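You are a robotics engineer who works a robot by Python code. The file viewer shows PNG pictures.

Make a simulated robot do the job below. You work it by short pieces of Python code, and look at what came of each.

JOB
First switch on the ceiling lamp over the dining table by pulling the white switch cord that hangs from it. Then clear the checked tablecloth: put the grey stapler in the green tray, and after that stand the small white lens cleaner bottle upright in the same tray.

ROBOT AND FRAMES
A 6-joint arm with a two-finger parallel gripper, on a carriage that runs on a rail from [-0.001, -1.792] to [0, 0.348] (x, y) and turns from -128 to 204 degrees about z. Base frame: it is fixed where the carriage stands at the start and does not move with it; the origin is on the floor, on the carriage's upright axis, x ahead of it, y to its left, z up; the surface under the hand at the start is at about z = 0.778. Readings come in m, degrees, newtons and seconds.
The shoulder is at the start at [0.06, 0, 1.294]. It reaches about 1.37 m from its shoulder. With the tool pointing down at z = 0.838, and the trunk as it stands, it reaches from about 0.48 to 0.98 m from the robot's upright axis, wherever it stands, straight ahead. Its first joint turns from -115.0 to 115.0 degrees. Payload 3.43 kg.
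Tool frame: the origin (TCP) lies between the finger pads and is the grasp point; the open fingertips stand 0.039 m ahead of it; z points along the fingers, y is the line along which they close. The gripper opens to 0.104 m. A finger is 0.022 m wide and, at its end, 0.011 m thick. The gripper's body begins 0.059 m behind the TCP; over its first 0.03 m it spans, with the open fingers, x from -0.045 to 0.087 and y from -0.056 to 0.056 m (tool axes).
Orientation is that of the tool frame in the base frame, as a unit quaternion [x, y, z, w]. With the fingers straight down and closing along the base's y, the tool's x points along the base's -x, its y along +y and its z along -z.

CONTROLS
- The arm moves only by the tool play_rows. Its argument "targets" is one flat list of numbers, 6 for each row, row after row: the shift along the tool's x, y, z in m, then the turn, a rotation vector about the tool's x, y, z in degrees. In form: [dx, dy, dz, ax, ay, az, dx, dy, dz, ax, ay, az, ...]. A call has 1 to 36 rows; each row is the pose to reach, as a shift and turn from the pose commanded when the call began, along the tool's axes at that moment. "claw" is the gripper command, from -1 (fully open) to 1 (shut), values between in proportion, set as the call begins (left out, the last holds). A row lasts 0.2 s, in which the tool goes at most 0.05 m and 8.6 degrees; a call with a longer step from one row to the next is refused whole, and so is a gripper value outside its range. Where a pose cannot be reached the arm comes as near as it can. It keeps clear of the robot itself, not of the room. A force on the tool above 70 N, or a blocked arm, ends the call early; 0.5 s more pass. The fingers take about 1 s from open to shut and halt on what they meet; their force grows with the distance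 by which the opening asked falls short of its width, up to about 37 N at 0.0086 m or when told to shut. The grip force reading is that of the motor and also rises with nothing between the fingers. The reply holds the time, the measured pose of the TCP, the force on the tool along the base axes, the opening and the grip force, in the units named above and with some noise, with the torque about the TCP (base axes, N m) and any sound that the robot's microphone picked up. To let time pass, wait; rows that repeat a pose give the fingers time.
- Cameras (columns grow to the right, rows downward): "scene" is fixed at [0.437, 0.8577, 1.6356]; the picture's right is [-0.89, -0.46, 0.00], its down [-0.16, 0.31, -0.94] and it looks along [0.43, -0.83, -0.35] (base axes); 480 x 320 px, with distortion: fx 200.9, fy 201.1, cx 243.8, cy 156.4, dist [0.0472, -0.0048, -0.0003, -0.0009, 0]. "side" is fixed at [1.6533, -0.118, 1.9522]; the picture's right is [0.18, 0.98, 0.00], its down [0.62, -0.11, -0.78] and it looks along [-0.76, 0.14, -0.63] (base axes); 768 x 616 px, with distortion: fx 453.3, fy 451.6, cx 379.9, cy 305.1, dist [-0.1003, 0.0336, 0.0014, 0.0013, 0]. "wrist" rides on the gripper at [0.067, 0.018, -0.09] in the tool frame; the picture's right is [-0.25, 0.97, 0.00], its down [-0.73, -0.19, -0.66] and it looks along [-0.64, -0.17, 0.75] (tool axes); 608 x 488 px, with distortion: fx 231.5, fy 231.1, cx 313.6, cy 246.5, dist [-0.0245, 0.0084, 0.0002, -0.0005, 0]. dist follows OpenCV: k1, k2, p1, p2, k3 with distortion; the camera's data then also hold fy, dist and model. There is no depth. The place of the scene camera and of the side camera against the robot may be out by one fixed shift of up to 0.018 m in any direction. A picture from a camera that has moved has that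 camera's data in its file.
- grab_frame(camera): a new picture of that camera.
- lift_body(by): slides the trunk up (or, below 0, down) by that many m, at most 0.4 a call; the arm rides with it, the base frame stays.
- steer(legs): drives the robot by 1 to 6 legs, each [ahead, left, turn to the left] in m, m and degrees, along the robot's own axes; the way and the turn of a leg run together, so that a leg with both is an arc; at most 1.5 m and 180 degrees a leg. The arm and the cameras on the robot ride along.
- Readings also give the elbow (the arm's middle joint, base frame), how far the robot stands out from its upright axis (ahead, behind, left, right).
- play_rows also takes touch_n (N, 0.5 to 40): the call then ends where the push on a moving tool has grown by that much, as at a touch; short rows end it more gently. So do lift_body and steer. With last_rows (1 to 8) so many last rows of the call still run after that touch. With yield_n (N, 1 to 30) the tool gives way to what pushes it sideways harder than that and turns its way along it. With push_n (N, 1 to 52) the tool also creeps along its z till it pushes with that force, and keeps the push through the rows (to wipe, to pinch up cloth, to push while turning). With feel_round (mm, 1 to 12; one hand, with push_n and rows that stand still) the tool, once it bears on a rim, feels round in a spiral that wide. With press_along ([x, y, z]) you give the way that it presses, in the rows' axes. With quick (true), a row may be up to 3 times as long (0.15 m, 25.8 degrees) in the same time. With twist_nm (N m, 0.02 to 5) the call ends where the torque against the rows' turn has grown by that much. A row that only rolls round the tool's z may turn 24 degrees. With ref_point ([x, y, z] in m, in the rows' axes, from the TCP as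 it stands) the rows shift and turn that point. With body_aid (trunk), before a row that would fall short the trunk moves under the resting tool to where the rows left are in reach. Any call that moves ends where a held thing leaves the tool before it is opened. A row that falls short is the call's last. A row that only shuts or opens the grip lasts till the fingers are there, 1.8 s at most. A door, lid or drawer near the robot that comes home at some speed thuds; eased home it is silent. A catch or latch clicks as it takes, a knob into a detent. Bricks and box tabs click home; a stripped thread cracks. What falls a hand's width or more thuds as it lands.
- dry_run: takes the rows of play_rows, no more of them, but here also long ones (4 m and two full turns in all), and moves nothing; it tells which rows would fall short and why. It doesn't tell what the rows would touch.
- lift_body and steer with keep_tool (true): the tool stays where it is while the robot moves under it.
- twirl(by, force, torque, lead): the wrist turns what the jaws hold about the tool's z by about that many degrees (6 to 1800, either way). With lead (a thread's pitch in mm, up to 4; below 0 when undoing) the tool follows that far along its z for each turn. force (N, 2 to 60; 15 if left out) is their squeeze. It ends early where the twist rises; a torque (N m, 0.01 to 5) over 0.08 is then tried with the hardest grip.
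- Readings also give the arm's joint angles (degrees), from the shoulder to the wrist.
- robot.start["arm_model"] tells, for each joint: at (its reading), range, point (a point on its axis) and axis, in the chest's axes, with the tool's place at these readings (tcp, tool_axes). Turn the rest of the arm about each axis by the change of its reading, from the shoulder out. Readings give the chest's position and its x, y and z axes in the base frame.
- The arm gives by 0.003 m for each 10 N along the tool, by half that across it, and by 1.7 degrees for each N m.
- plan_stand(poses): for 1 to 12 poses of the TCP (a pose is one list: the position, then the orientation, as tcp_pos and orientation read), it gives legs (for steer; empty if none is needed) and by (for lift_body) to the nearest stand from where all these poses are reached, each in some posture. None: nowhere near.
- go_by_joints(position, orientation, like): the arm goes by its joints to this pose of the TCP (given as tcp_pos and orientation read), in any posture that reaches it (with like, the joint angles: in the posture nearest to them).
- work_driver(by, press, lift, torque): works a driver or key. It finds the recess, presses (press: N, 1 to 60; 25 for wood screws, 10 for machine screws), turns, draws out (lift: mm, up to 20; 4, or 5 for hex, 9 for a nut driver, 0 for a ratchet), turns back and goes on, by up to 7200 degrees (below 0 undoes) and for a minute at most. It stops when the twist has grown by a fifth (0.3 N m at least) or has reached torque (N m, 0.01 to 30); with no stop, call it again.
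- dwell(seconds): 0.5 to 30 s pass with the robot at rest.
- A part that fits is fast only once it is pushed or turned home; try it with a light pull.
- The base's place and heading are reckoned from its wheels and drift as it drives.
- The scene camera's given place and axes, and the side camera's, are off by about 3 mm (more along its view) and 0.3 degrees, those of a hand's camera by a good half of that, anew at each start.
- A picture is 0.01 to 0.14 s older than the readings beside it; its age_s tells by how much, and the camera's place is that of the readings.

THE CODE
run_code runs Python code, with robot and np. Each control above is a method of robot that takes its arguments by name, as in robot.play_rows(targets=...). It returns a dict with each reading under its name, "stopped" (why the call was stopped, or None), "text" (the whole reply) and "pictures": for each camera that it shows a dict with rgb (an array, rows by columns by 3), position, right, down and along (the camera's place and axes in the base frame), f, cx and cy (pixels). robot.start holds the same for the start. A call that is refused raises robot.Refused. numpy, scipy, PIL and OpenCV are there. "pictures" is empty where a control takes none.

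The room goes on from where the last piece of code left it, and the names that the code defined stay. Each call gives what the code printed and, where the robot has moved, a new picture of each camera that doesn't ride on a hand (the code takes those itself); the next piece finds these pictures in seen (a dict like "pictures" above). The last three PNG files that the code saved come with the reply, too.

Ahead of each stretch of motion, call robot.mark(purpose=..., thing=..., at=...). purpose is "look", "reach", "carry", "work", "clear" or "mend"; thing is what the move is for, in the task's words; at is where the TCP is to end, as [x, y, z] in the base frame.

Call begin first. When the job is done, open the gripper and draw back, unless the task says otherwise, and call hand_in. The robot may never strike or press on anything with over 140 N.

Request:
begin()

```text
The code runs in /workdir/runs/start0.
time_s: 0.0
tcp_pos: [0.7032, -0.0963, 1.7167]
orientation: [-0.001, 1.0, -0.001, 0.0]
contact_force: [0.3, -0.7, -0.4]
torque: [0.01, 0.0, 0.01]
gripper_width: 0.104
grip_force: 0.1
joint angles: [8.5, 12.0, 0.0, 87.3, 0.0, 80.7, -8.5]
elbow: [0.2479, -0.0291, 1.9624]
trunk travel left (down, up): [-0.909, 0.081]
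robot x, y, heading: [-0.0028, 0.001, -0.0]
stands out: [0.753, 0.252, 0.578, 2.022]
chest position: [-0.0004, -0.0002, 1.2949]
chest axes: [[1.0, 0.0, 0.0], [0.0, 1.0, 0.0], [0.0, 0.0, 1.0]]
at 0 s; pictures: scene, side
```

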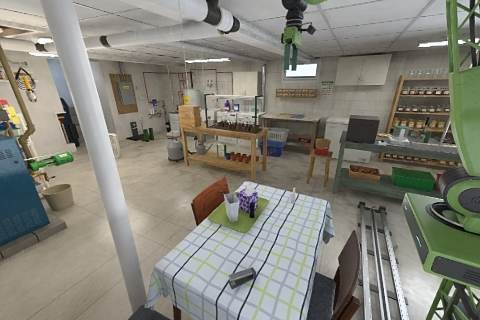

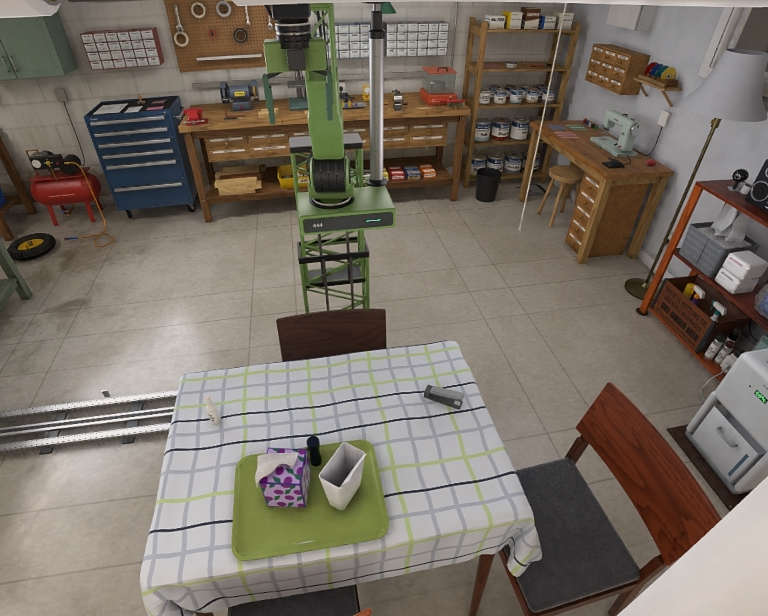

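```python
import cv2, json
from PIL import Image
s=robot.start
print({k:v for k,v in s.items() if k not in('pictures','text')})
P={}
for c in ['scene','side','wrist']:
    r=robot.grab_frame(camera=c)
    P[c]=r['pictures'][c]
    print({k:v for k,v in P[c].items() if k!='rgb'})
Image.fromarray(P['scene']['rgb']).resize((1440,960),Image.LANCZOS).save('a.png')
Image.fromarray(P['side']['rgb']).resize((1536,1232),Image.LANCZOS).save('b.png')
Image.fromarray(P['wrist']['rgb']).resize((1216,976),Image.LANCZOS).save('c.png')
```

```text
{'stopped': None, 'time_s': 0.0, 'tcp_pos': [0.7032, -0.0963, 1.7167], 'orientation': [-0.001, 1.0, -0.001, 0.0], 'contact_force': [0.3, -0.7, -0.4], 'torque': [0.01, 0.0, 0.01], 'gripper_width': 0.104, 'grip_force': 0.1, 'joint angles': [8.5, 12.0, 0.0, 87.3, 0.0, 80.7, -8.5], 'elbow': [0.2479, -0.0291, 1.9624], 'trunk travel left (down, up)': [-0.909, 0.081], 'robot x, y, heading': [-0.0028, 0.001, -0.0], 'stands out': [0.753, 0.252, 0.578, 2.022], 'chest position': [-0.0004, -0.0002, 1.2949], 'chest axes': [[1.0, 0.0, 0.0], [0.0, 1.0, 0.0], [0.0, 0.0, 1.0]], 'arm_model': {'at': [8.53, 12.01, 0.0, 87.3, 0.0, 80.68, -8.52], 'range': [[-112.0, 112.0], [-18.0, 155.0], [0.0, 0.0], [2.0, 147.0], [-164.0, 164.0], [-115.0, 115.0], [-172.0, 172.0]], 'point': [[0.06, 0.0, -0.1], [0.06, 0.0, 0.0], [0.1026, -0.0064, 0.2025], [0.2469, -0.028, 0.6652], [0.398, -0.0507, 0.6872], [0.7033, -0.0964, 0.6366], [0.7033, -0.0964, 0.5666]], 'axis': [[0.0, 0.0, -1.0], [0.1482, 0.989, 0.0], [0.0, 0.0, 0.0], [0.1482, 0.989, 0.0], [0.9759, -0.1463, -0.1619], [0.1482, 0.989, 0.0], [0.0, 0.0, -1.0]], 'slides': [False, False, False, False, False, False, False], 'tcp': [0.7033, -0.0964, 0.4221], 'tool_axes': [[-1.0, 0.0, 0.0], [0.0, 1.0, 0.0], [0.0, 0.0, -1.0]]}}
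{'position': array([0.437 , 0.8577, 1.6356]), 'right': array([-0.887 , -0.4617,  0.    ]), 'down': array([-0.1634,  0.314 , -0.9353]), 'along': array([ 0.4318, -0.8296, -0.354 ]), 'f': 200.9, 'cx': 243.8, 'cy': 156.4, 'fy': 201.1, 'dist': array([ 0.0472, -0.0048, -0.0003, -0.0009,  0.    ]), 'model': 'radial', 'age_s': 0.03}
{'position': array([ 1.6533, -0.118 ,  1.9522]), 'right': array([0.182 , 0.9833, 0.    ]), 'down': array([ 0.621 , -0.1149, -0.7753]), 'along': array([-0.7624,  0.1411, -0.6316]), 'f': 453.3, 'cx': 379.9, 'cy': 305.1, 'fy': 451.6, 'dist': array([-0.1003,  0.0336,  0.0014,  0.0013,  0.    ]), 'model': 'radial', 'age_s': 0.045}
{'position': array([ 0.636 , -0.0785,  1.8062]), 'right': array([ 0.2539,  0.9672, -0.0011]), 'down': array([ 0.7308, -0.1911,  0.6554]), 'along': array([ 0.6336, -0.1673, -0.7553]), 'f': 231.5, 'cx': 313.6, 'cy': 246.5, 'fy': 231.1, 'dist': array([-0.0245,  0.0084,  0.0002, -0.0005,  0.    ]), 'model': 'radial', 'age_s': 0.021}
at 0 s; pictures: a.png, b.png, c.png
```

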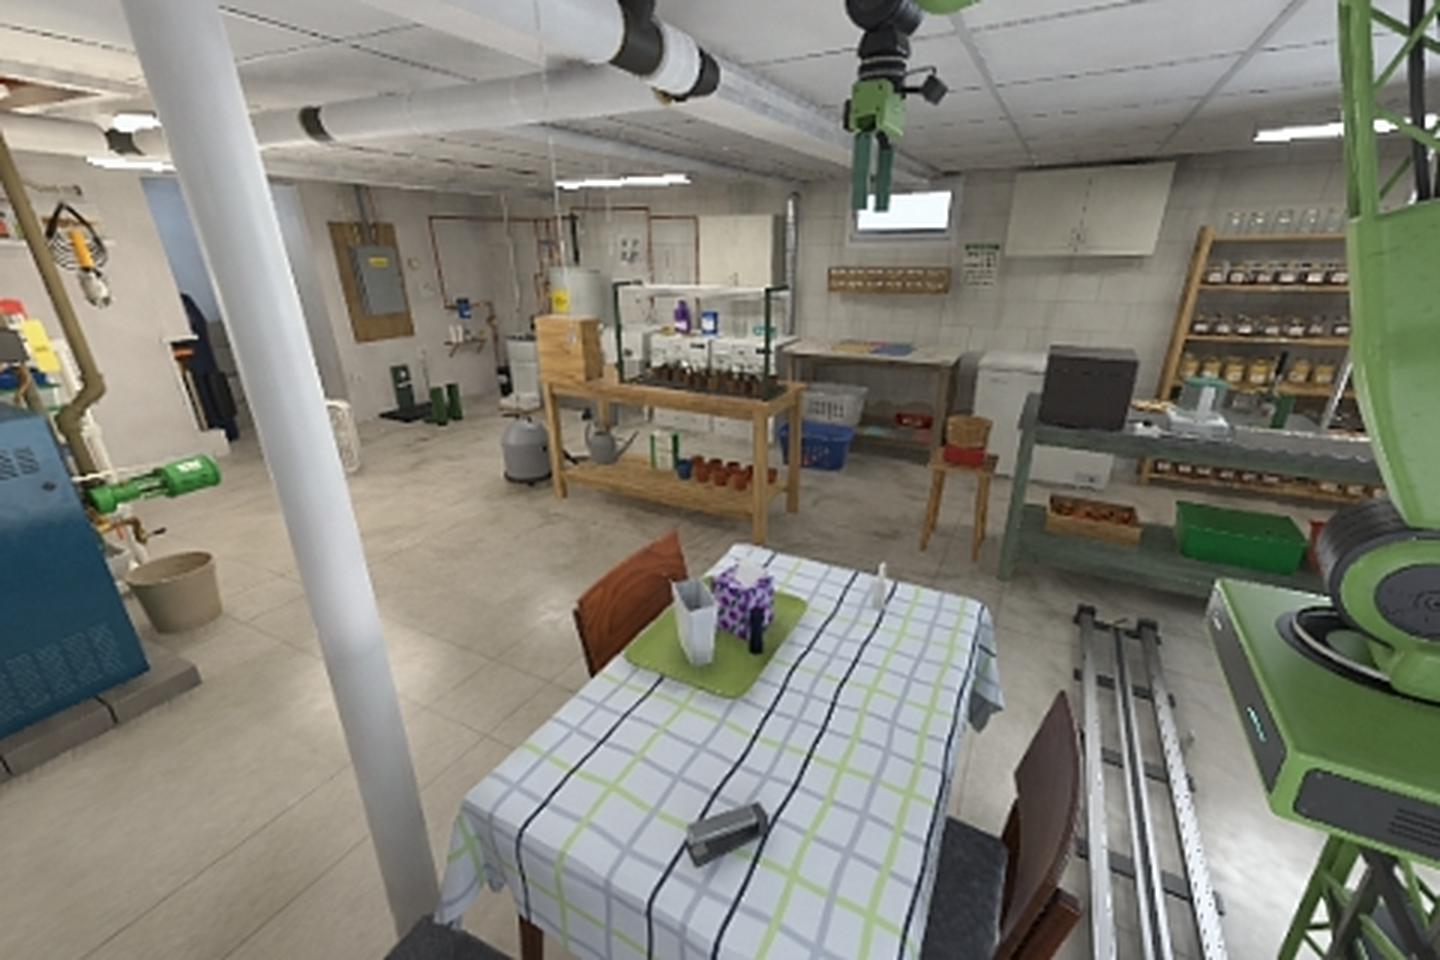

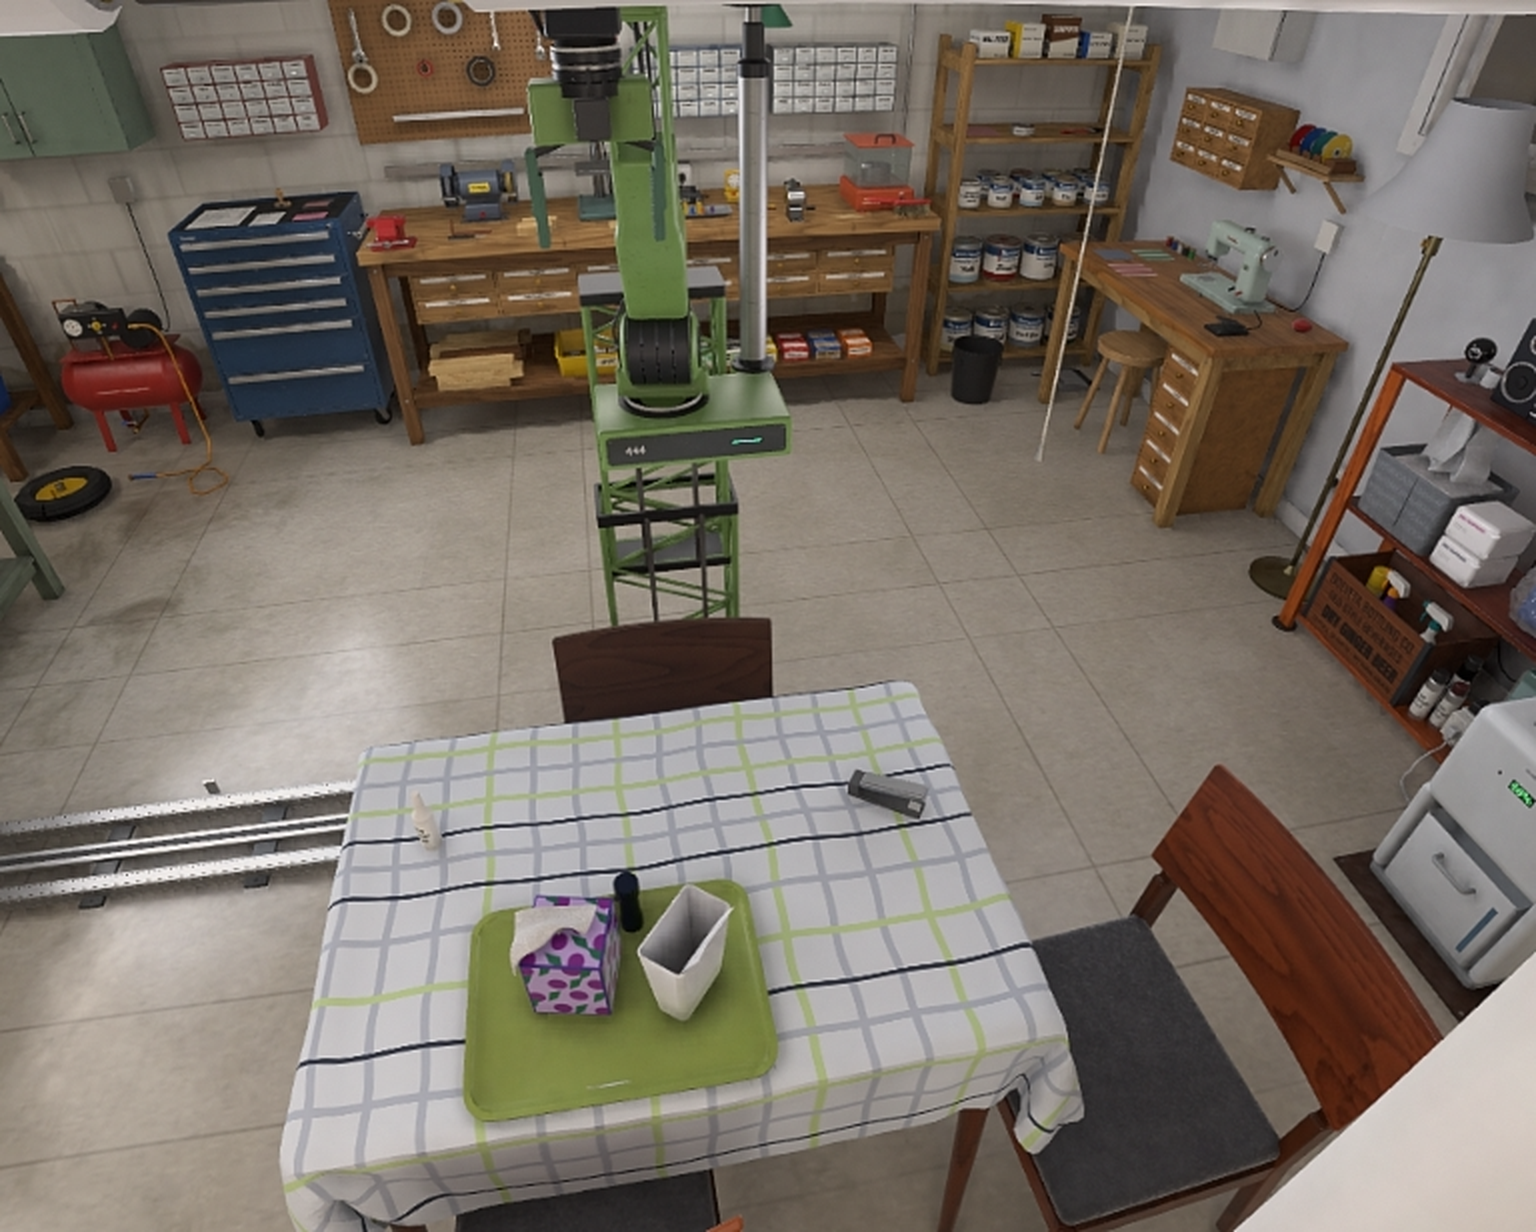

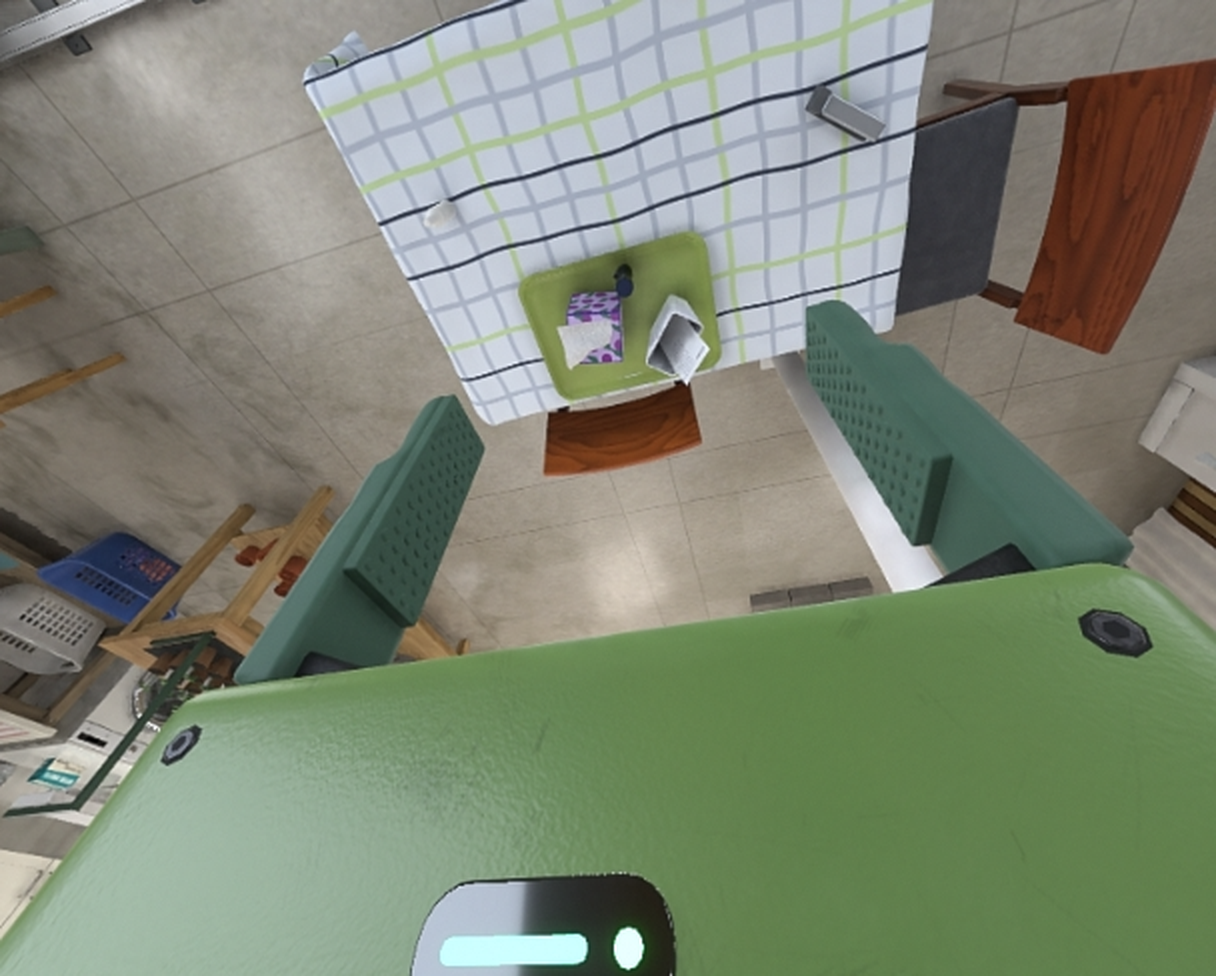

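```python
def K(c): return np.array([[c['f'],0,c['cx']],[0,c.get('fy',c['f']),c['cy']],[0,0,1.]])
def Rc(c): return np.array([c['right'],c['down'],c['along']]).T
def ray(c,u,v):
    p=cv2.undistortPointsIter(np.array([[[u,v]]],float),K(c),np.array(c['dist'],float),None,None,(3,100,1e-10))[0,0]
    d=Rc(c)@np.array([p[0],p[1],1.]); return np.array(c['position'],float),d/np.linalg.norm(d)
def proj(c,X):
    X=np.atleast_2d(np.array(X,float)); Y=(X-c['position'])@Rc(c)
    return cv2.projectPoints(Y,np.zeros(3),np.zeros(3),K(c),np.array(c['dist'],float))[0][:,0]
def onz(c,u,v,z):
    o,d=ray(c,u,v); return o+d*(z-o[2])/d[2]
def tri(*obs):
    A=np.zeros((3,3));b=np.zeros(3);rs=[]
    for c,u,v in obs:
        o,d=ray(c,u,v);M=np.eye(3)-np.outer(d,d);A+=M;b+=M@o;rs.append((o,M))
    X=np.linalg.solve(A,b); return X,[round(float(np.linalg.norm(M@(X-o))),4) for o,M in rs]
def crop(img,x0,y0,x1,y1,k,name,step=10,gain=None):
    if isinstance(img,dict): img=img['rgb']
    a=np.ascontiguousarray(img[y0:y1,x0:x1])
    if gain: a=np.clip((a.astype(float)-gain[0])*255/(gain[1]-gain[0]),0,255)
    a=cv2.resize(a.astype(np.float32),None,fx=k,fy=k,interpolation=cv2.INTER_CUBIC).clip(0,255).astype(np.uint8)
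    for x in range(-(-x0//step)*step,x1,step):
        X=int((x-x0+.5)*k);cv2.line(a,(X,0),(X,8),(255,0,0),1);cv2.putText(a,str(x),(X-12,20),0,.4,(255,0,0),1)
    for y in range(-(-y0//step)*step,y1,step):
        Y=int((y-y0+.5)*k);cv2.line(a,(0,Y),(8,Y),(255,0,0),1);cv2.putText(a,str(y),(10,Y+4),0,.4,(255,0,0),1)
    Image.fromarray(a).save(name)
def avg(cam,n=8):
    fs=[robot.grab_frame(camera=cam)['pictures'][cam] for i in range(n)]
    c=dict(fs[-1]);c['rgb']=np.mean([f['rgb'].astype(float) for f in fs],0)
    for k in ['position','right','down','along']: c[k]=np.mean([f[k] for f in fs],0)
    return c
np.set_printoptions(precision=4,suppress=True)
P0={c:avg(c) for c in ['scene','side','wrist']}
crop(P0['scene'],150,0,230,130,9,'a.png')
crop(P0['side'],490,150,560,250,10,'b.png')
crop(P0['side'],230,0,600,140,4,'c.png',20)
```

```text
at 0 s; pictures: a.png, b.png, c.png
```

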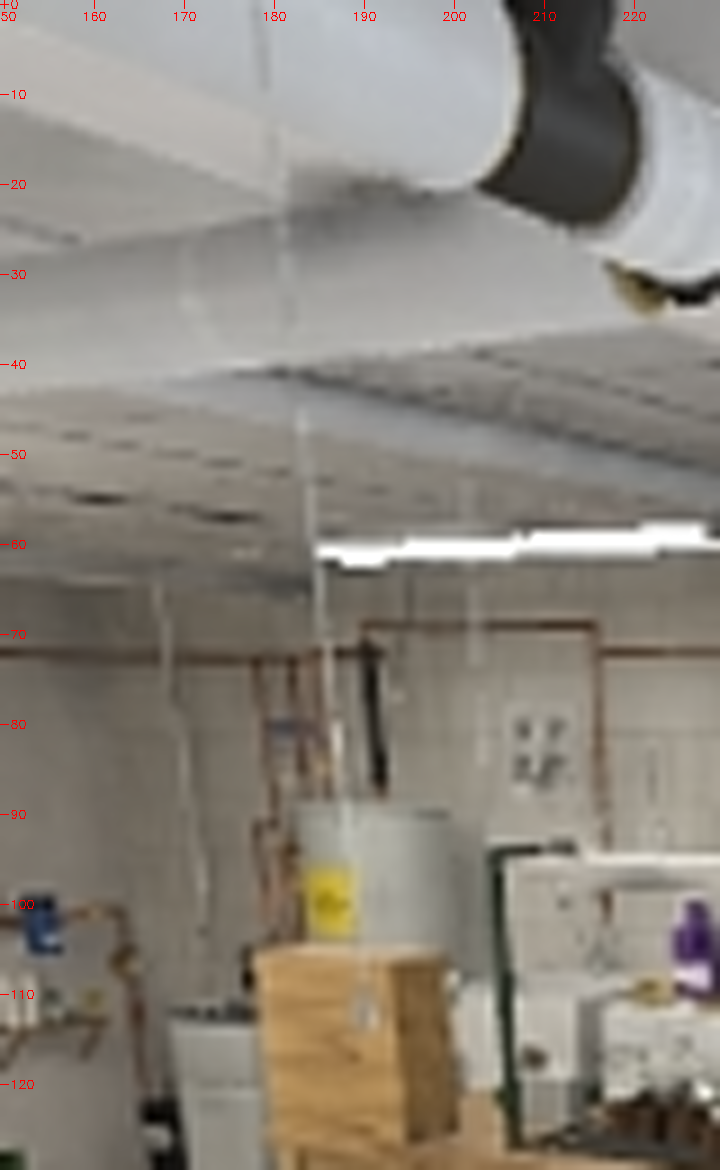

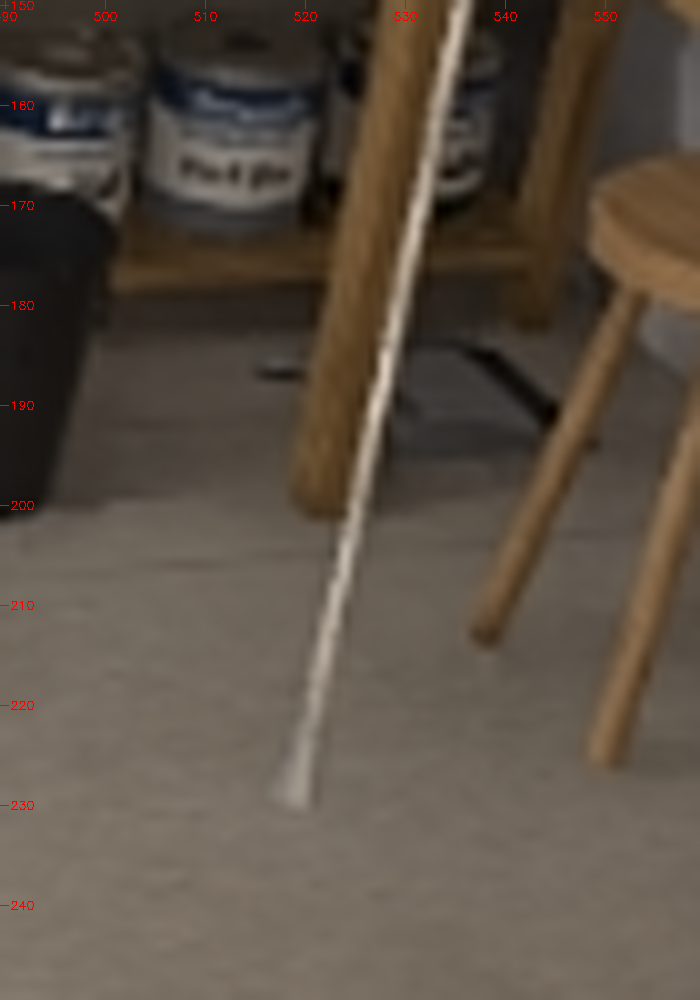

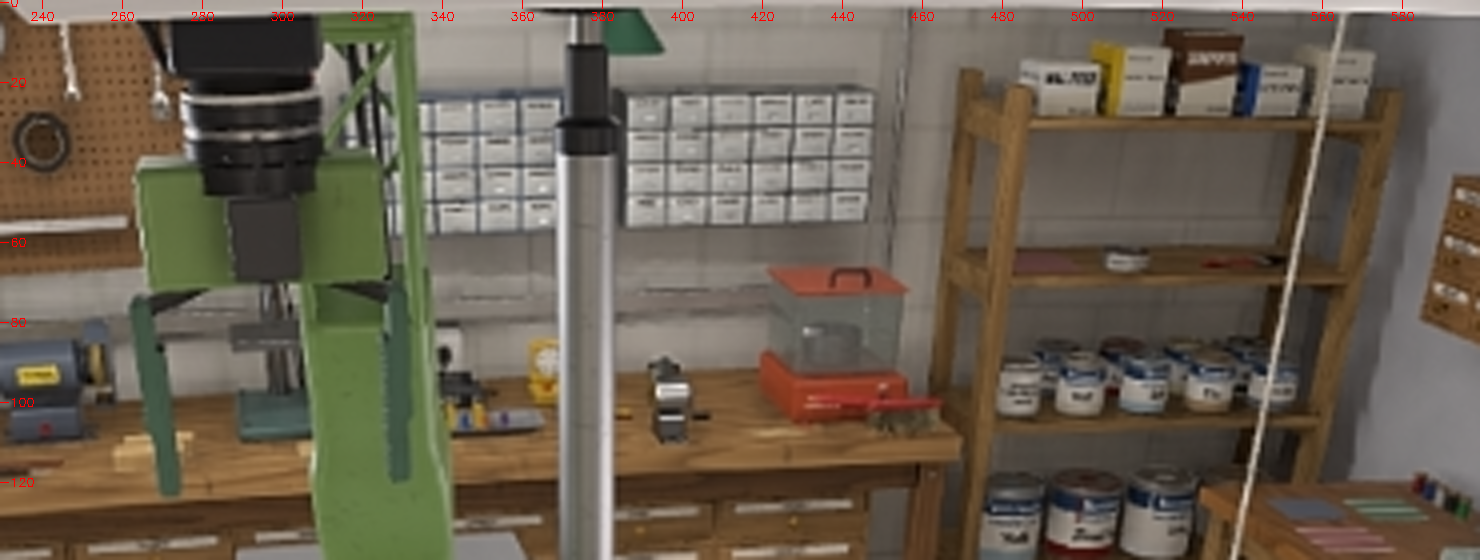

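```python
S,D,W=P0['scene'],P0['side'],P0['wrist']
print(tri((S,190.3,113.7),(D,518.8,230.3)))
tcp=np.array(robot.start['tcp_pos'])
for sy in(-1,1):
    X=tcp+[0,sy*0.0575,-0.039]
    print(proj(S,X),proj(D,X),proj(W,X))
crop(S,270,10,330,80,14,'a.png',5)
crop(D,190,370,410,570,6,'b.png')
crop(W,195,90,375,215,7,'c.png')
```

```text
(array([0.9563, 0.2832, 1.5199]), [0.001, 0.001])
[[293.6874  69.6923]] [[276.7811 120.845 ]] [[229.2627 215.1547]]
[[286.5358  68.63  ]] [[333.5346 117.0192]] [[409.7042 172.818 ]]
at 0 s; pictures: a.png, b.png, c.png
```

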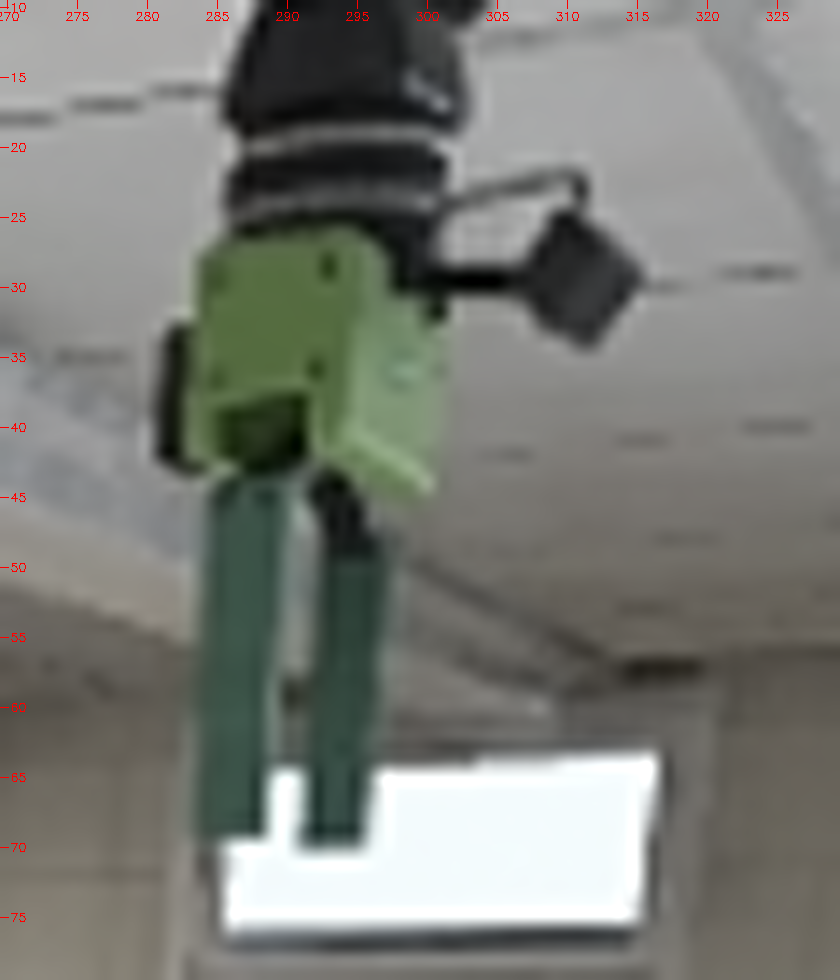

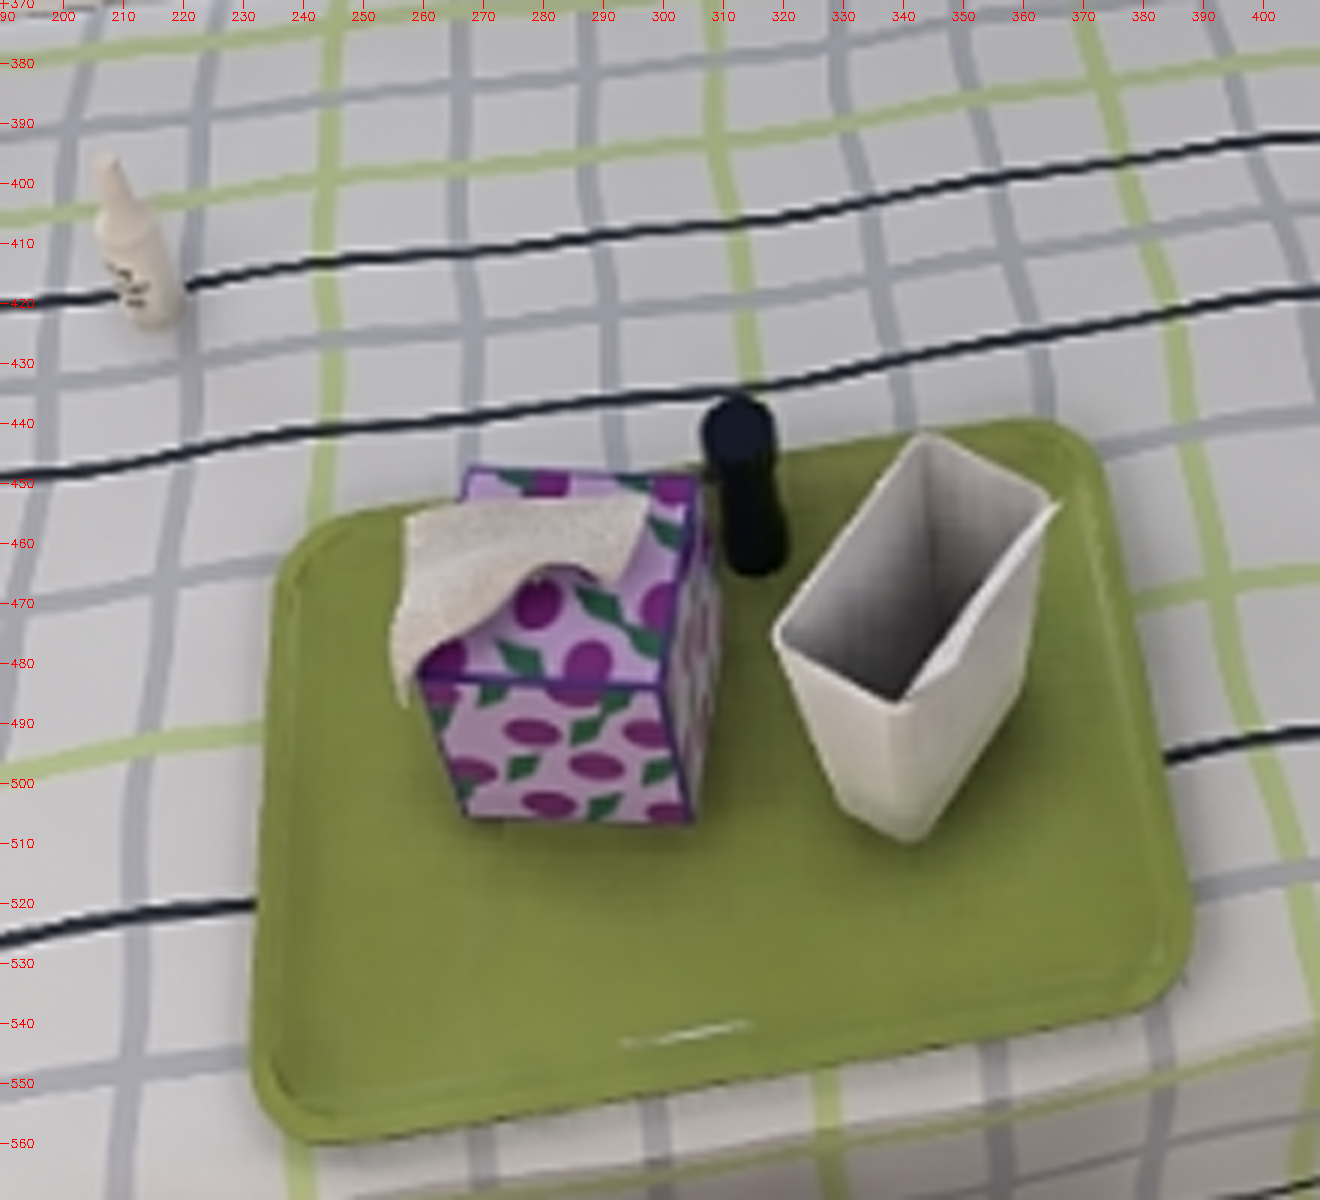

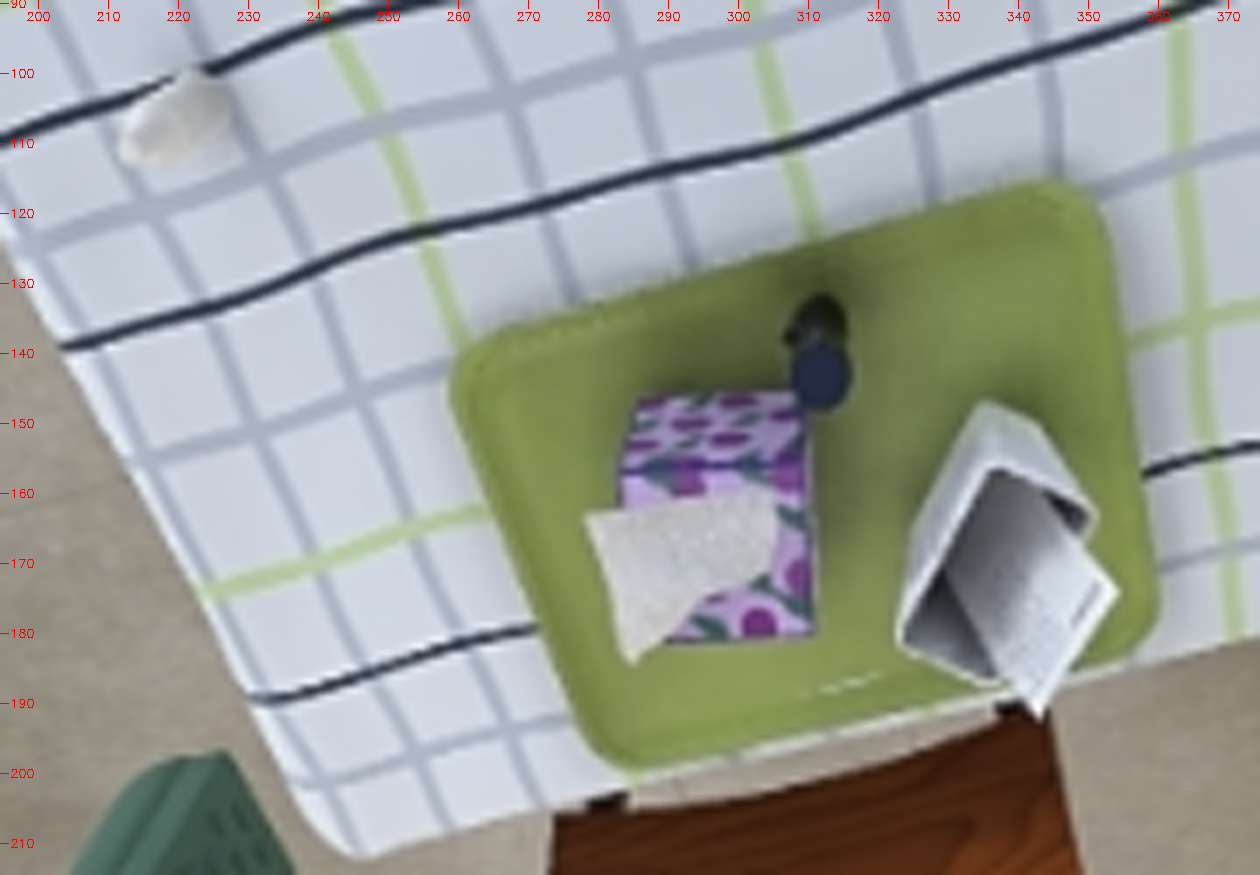

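```python
def ortho(c,z,x0,x1,y0,y1,res,grid=0.05,name=None):
    xs=np.arange(x0,x1,res);ys=np.arange(y0,y1,res)
    X,Y=np.meshgrid(xs,ys,indexing='ij')
    uv=proj(c,np.c_[X.ravel(),Y.ravel(),np.full(X.size,z)]).reshape(*X.shape,2).astype(np.float32)
    a=cv2.remap(c['rgb'].astype(np.float32),uv[...,0],uv[...,1],cv2.INTER_CUBIC).clip(0,255).astype(np.uint8)
    if grid:
        for x in np.arange(np.ceil(x0/grid)*grid,x1,grid):
            for y in np.arange(np.ceil(y0/grid)*grid,y1,grid):
                cv2.drawMarker(a,(int(round((y-y0)/res)),int(round((x-x0)/res))),(255,0,0),0,5)
            cv2.putText(a,'%.2f'%x,(0,int((x-x0)/res)+4),0,.4,(255,0,0))
        for y in np.arange(np.ceil(y0/grid)*grid,y1,grid): cv2.putText(a,'%.2f'%y,(int((y-y0)/res)-16,12),0,.35,(255,0,0))
    if name: Image.fromarray(a).save(name)
    return a
for c,n in((S,'a'),(D,'b'),(W,'c')): ortho(c,0.778,0.3,1.25,-0.7,0.55,0.001,name=n+'.png')
```

```text
at 0 s; pictures: a.png, b.png, c.png
```

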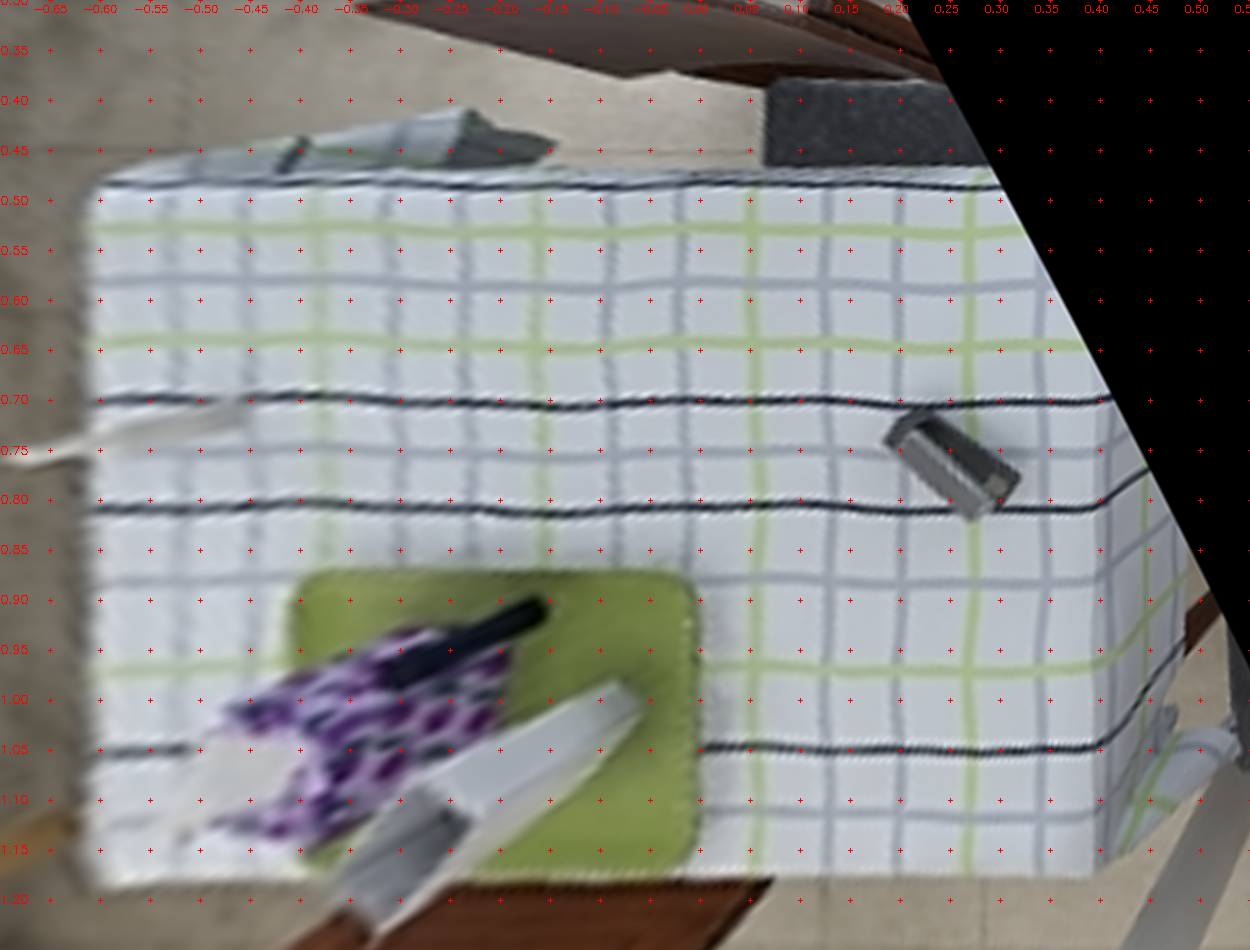

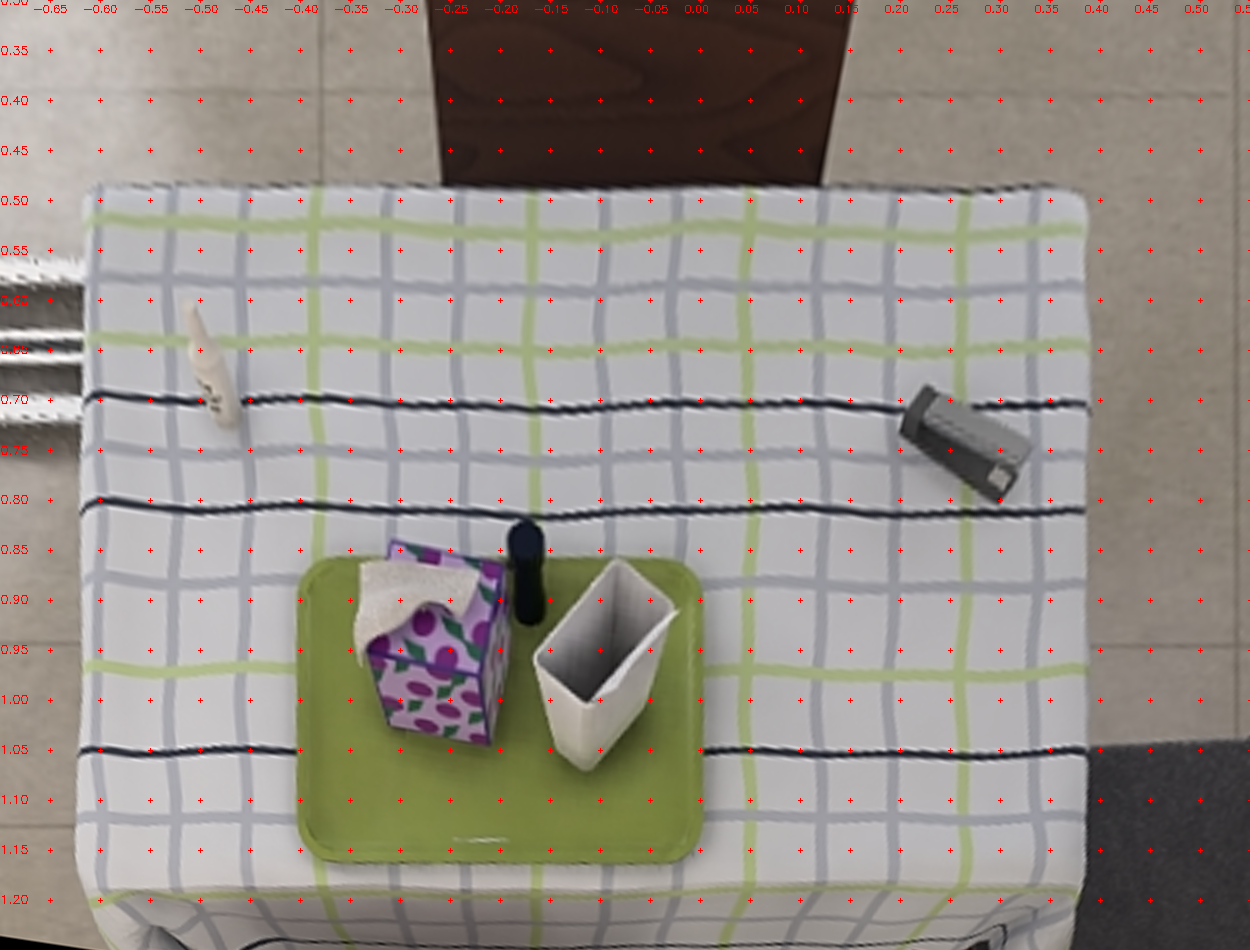

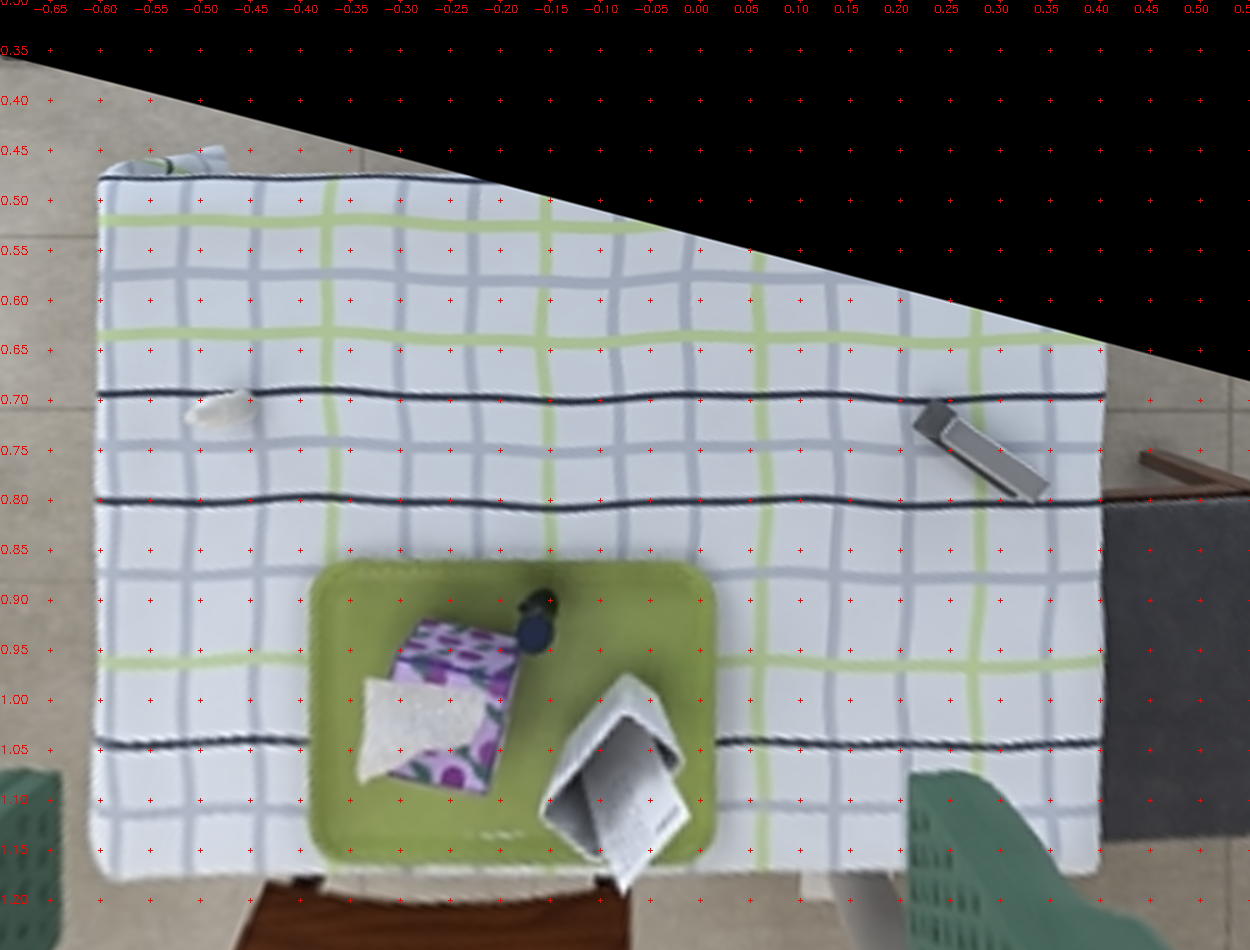

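```python
from scipy.spatial.transform import Rotation as Rot, Slerp
from scipy.optimize import least_squares
x0,y0,res=0.3,-0.7,0.001
O={n:ortho(c,0.778,0.3,1.25,-0.7,0.55,res,grid=0) for n,c in(('S',S),('D',D),('W',W))}
pts=[(0.58,-0.33),(0.60,-0.15),(0.68,-0.28),(0.70,-0.12),(0.70,0.06),(0.78,-0.28),(0.78,-0.02),(0.8,0.11),(0.92,0.12),(1.04,0.12),(0.92,0.3),(1.0,0.28),(0.85,-0.5)]
M={'S':[],'D':[]}
for n in M:
    for (x,y) in pts:
        i,j=int(round((x-x0)/res)),int(round((y-y0)/res));h=50;m=25
        T=O['W'][i-h:i+h,j-h:j+h];I=O[n][i-h-m:i+h+m,j-h-m:j+h+m]
        r=cv2.matchTemplate(I,T,cv2.TM_CCOEFF_NORMED);_,mx,_,l=cv2.minMaxLoc(r)
        d=np.array([l[1]-m,l[0]-m])*res
        if mx>.8:M[n].append((np.array([x,y,.778]),proj({'S':S,'D':D}[n],[x+d[0],y+d[1],.778])[0]))
        print(n,x,y,d,round(mx,2))
tips=[tcp+[0,-0.0575,-0.039],tcp+[0,0.0575,-0.039]]
M['S']+= [(tips[0],np.array([293.2,69.8])),(tips[1],np.array([286,69.0]))]
M['D']+= [(tips[0]+[.009,0,0],np.array([271.7,123.2])),(tips[1]+[.009,0,0],np.array([329.2,119.5]))]
def adj(c,t,r):
    c=dict(c);R=Rot.from_rotvec(r).as_matrix()
    c['position']=c['position']+t
    for k in('right','down','along'):c[k]=R@c[k]
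    return c
def cams(p): return adj(S,p[:3]+p[3:6],p[6:9]),adj(D,p[:3]+p[9:12],p[12:15])
def f(p):
    a,b=cams(p);r=[p[:3]/.01,p[3:6]/.003,p[9:12]/.003,p[6:9]/.005,p[12:15]/.005]
    for c,n in((a,'S'),(b,'D')):
        for X,uv in M[n]: r.append((proj(c,X)[0]-uv)/.7)
    return np.concatenate(r)
sol=least_squares(f,np.zeros(15));CP=sol.x;print(CP,np.abs(sol.fun[15:]).max())
S2,D2=cams(CP)
print(tri((S2,190.3,113.7),(D2,518.8,230.3)))
for (u,v) in[(524.2,205),(535.5,150.5),(564.5,3.5)]:
    o,d=ray(D2,u,v);print(o+d*(0.95-o[0])/d[0])
crop(D,410,375,480,420,16,'a.png',5);crop(W,395,35,450,80,18,'b.png',5);crop(S,220,258,265,295,20,'c.png',5)
```

```text
S 0.58 -0.33 [ 0.006 -0.007] 0.88
S 0.6 -0.15 [ 0.006 -0.006] 0.94
S 0.68 -0.28 [ 0.006 -0.007] 0.93
S 0.7 -0.12 [ 0.006 -0.006] 0.94
S 0.7 0.06 [ 0.006 -0.006] 0.97
S 0.78 -0.28 [ 0.006 -0.007] 0.93
S 0.78 -0.02 [ 0.006 -0.006] 0.96
S 0.8 0.11 [ 0.006 -0.005] 0.97
S 0.92 0.12 [ 0.006 -0.005] 0.97
S 1.04 0.12 [ 0.005 -0.005] 0.95
S 0.92 0.3 [ 0.005 -0.006] 0.99
S 1.0 0.28 [ 0.005 -0.006] 0.98
S 0.85 -0.5 [ 0.008 -0.009] 0.94
D 0.58 -0.33 [ 0.008 -0.014] 0.98
D 0.6 -0.15 [ 0.009 -0.014] 0.98
D 0.68 -0.28 [ 0.008 -0.014] 0.96
D 0.7 -0.12 [ 0.009 -0.014] 0.97
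D 0.7 0.06 [ 0.009 -0.014] 0.97
D 0.78 -0.28 [ 0.009 -0.013] 0.98
D 0.78 -0.02 [ 0.009 -0.014] 0.98
D 0.8 0.11 [ 0.009 -0.014] 0.98
D 0.92 0.12 [ 0.009 -0.013] 0.98
D 1.04 0.12 [ 0.009 -0.014] 0.97
D 0.92 0.3 [ 0.009 -0.014] 0.99
D 1.0 0.28 [ 0.009 -0.014] 0.97
D 0.85 -0.5 [ 0.007 -0.012] 0.94
[-0.0047  0.0076 -0.0013  0.0005 -0.0003  0.0007 -0.0011  0.0008 -0.0008
 -0.0009  0.001  -0.0008  0.0038  0.0024 -0.0005] 0.995837419267137
(array([0.9479, 0.2944, 1.5201]), [0.0006, 0.0006])
[0.95   0.2927 1.5756]
[0.95   0.2926 1.6796]
[0.95   0.2916 1.9014]
at 0 s; pictures: a.png, b.png, c.png
```

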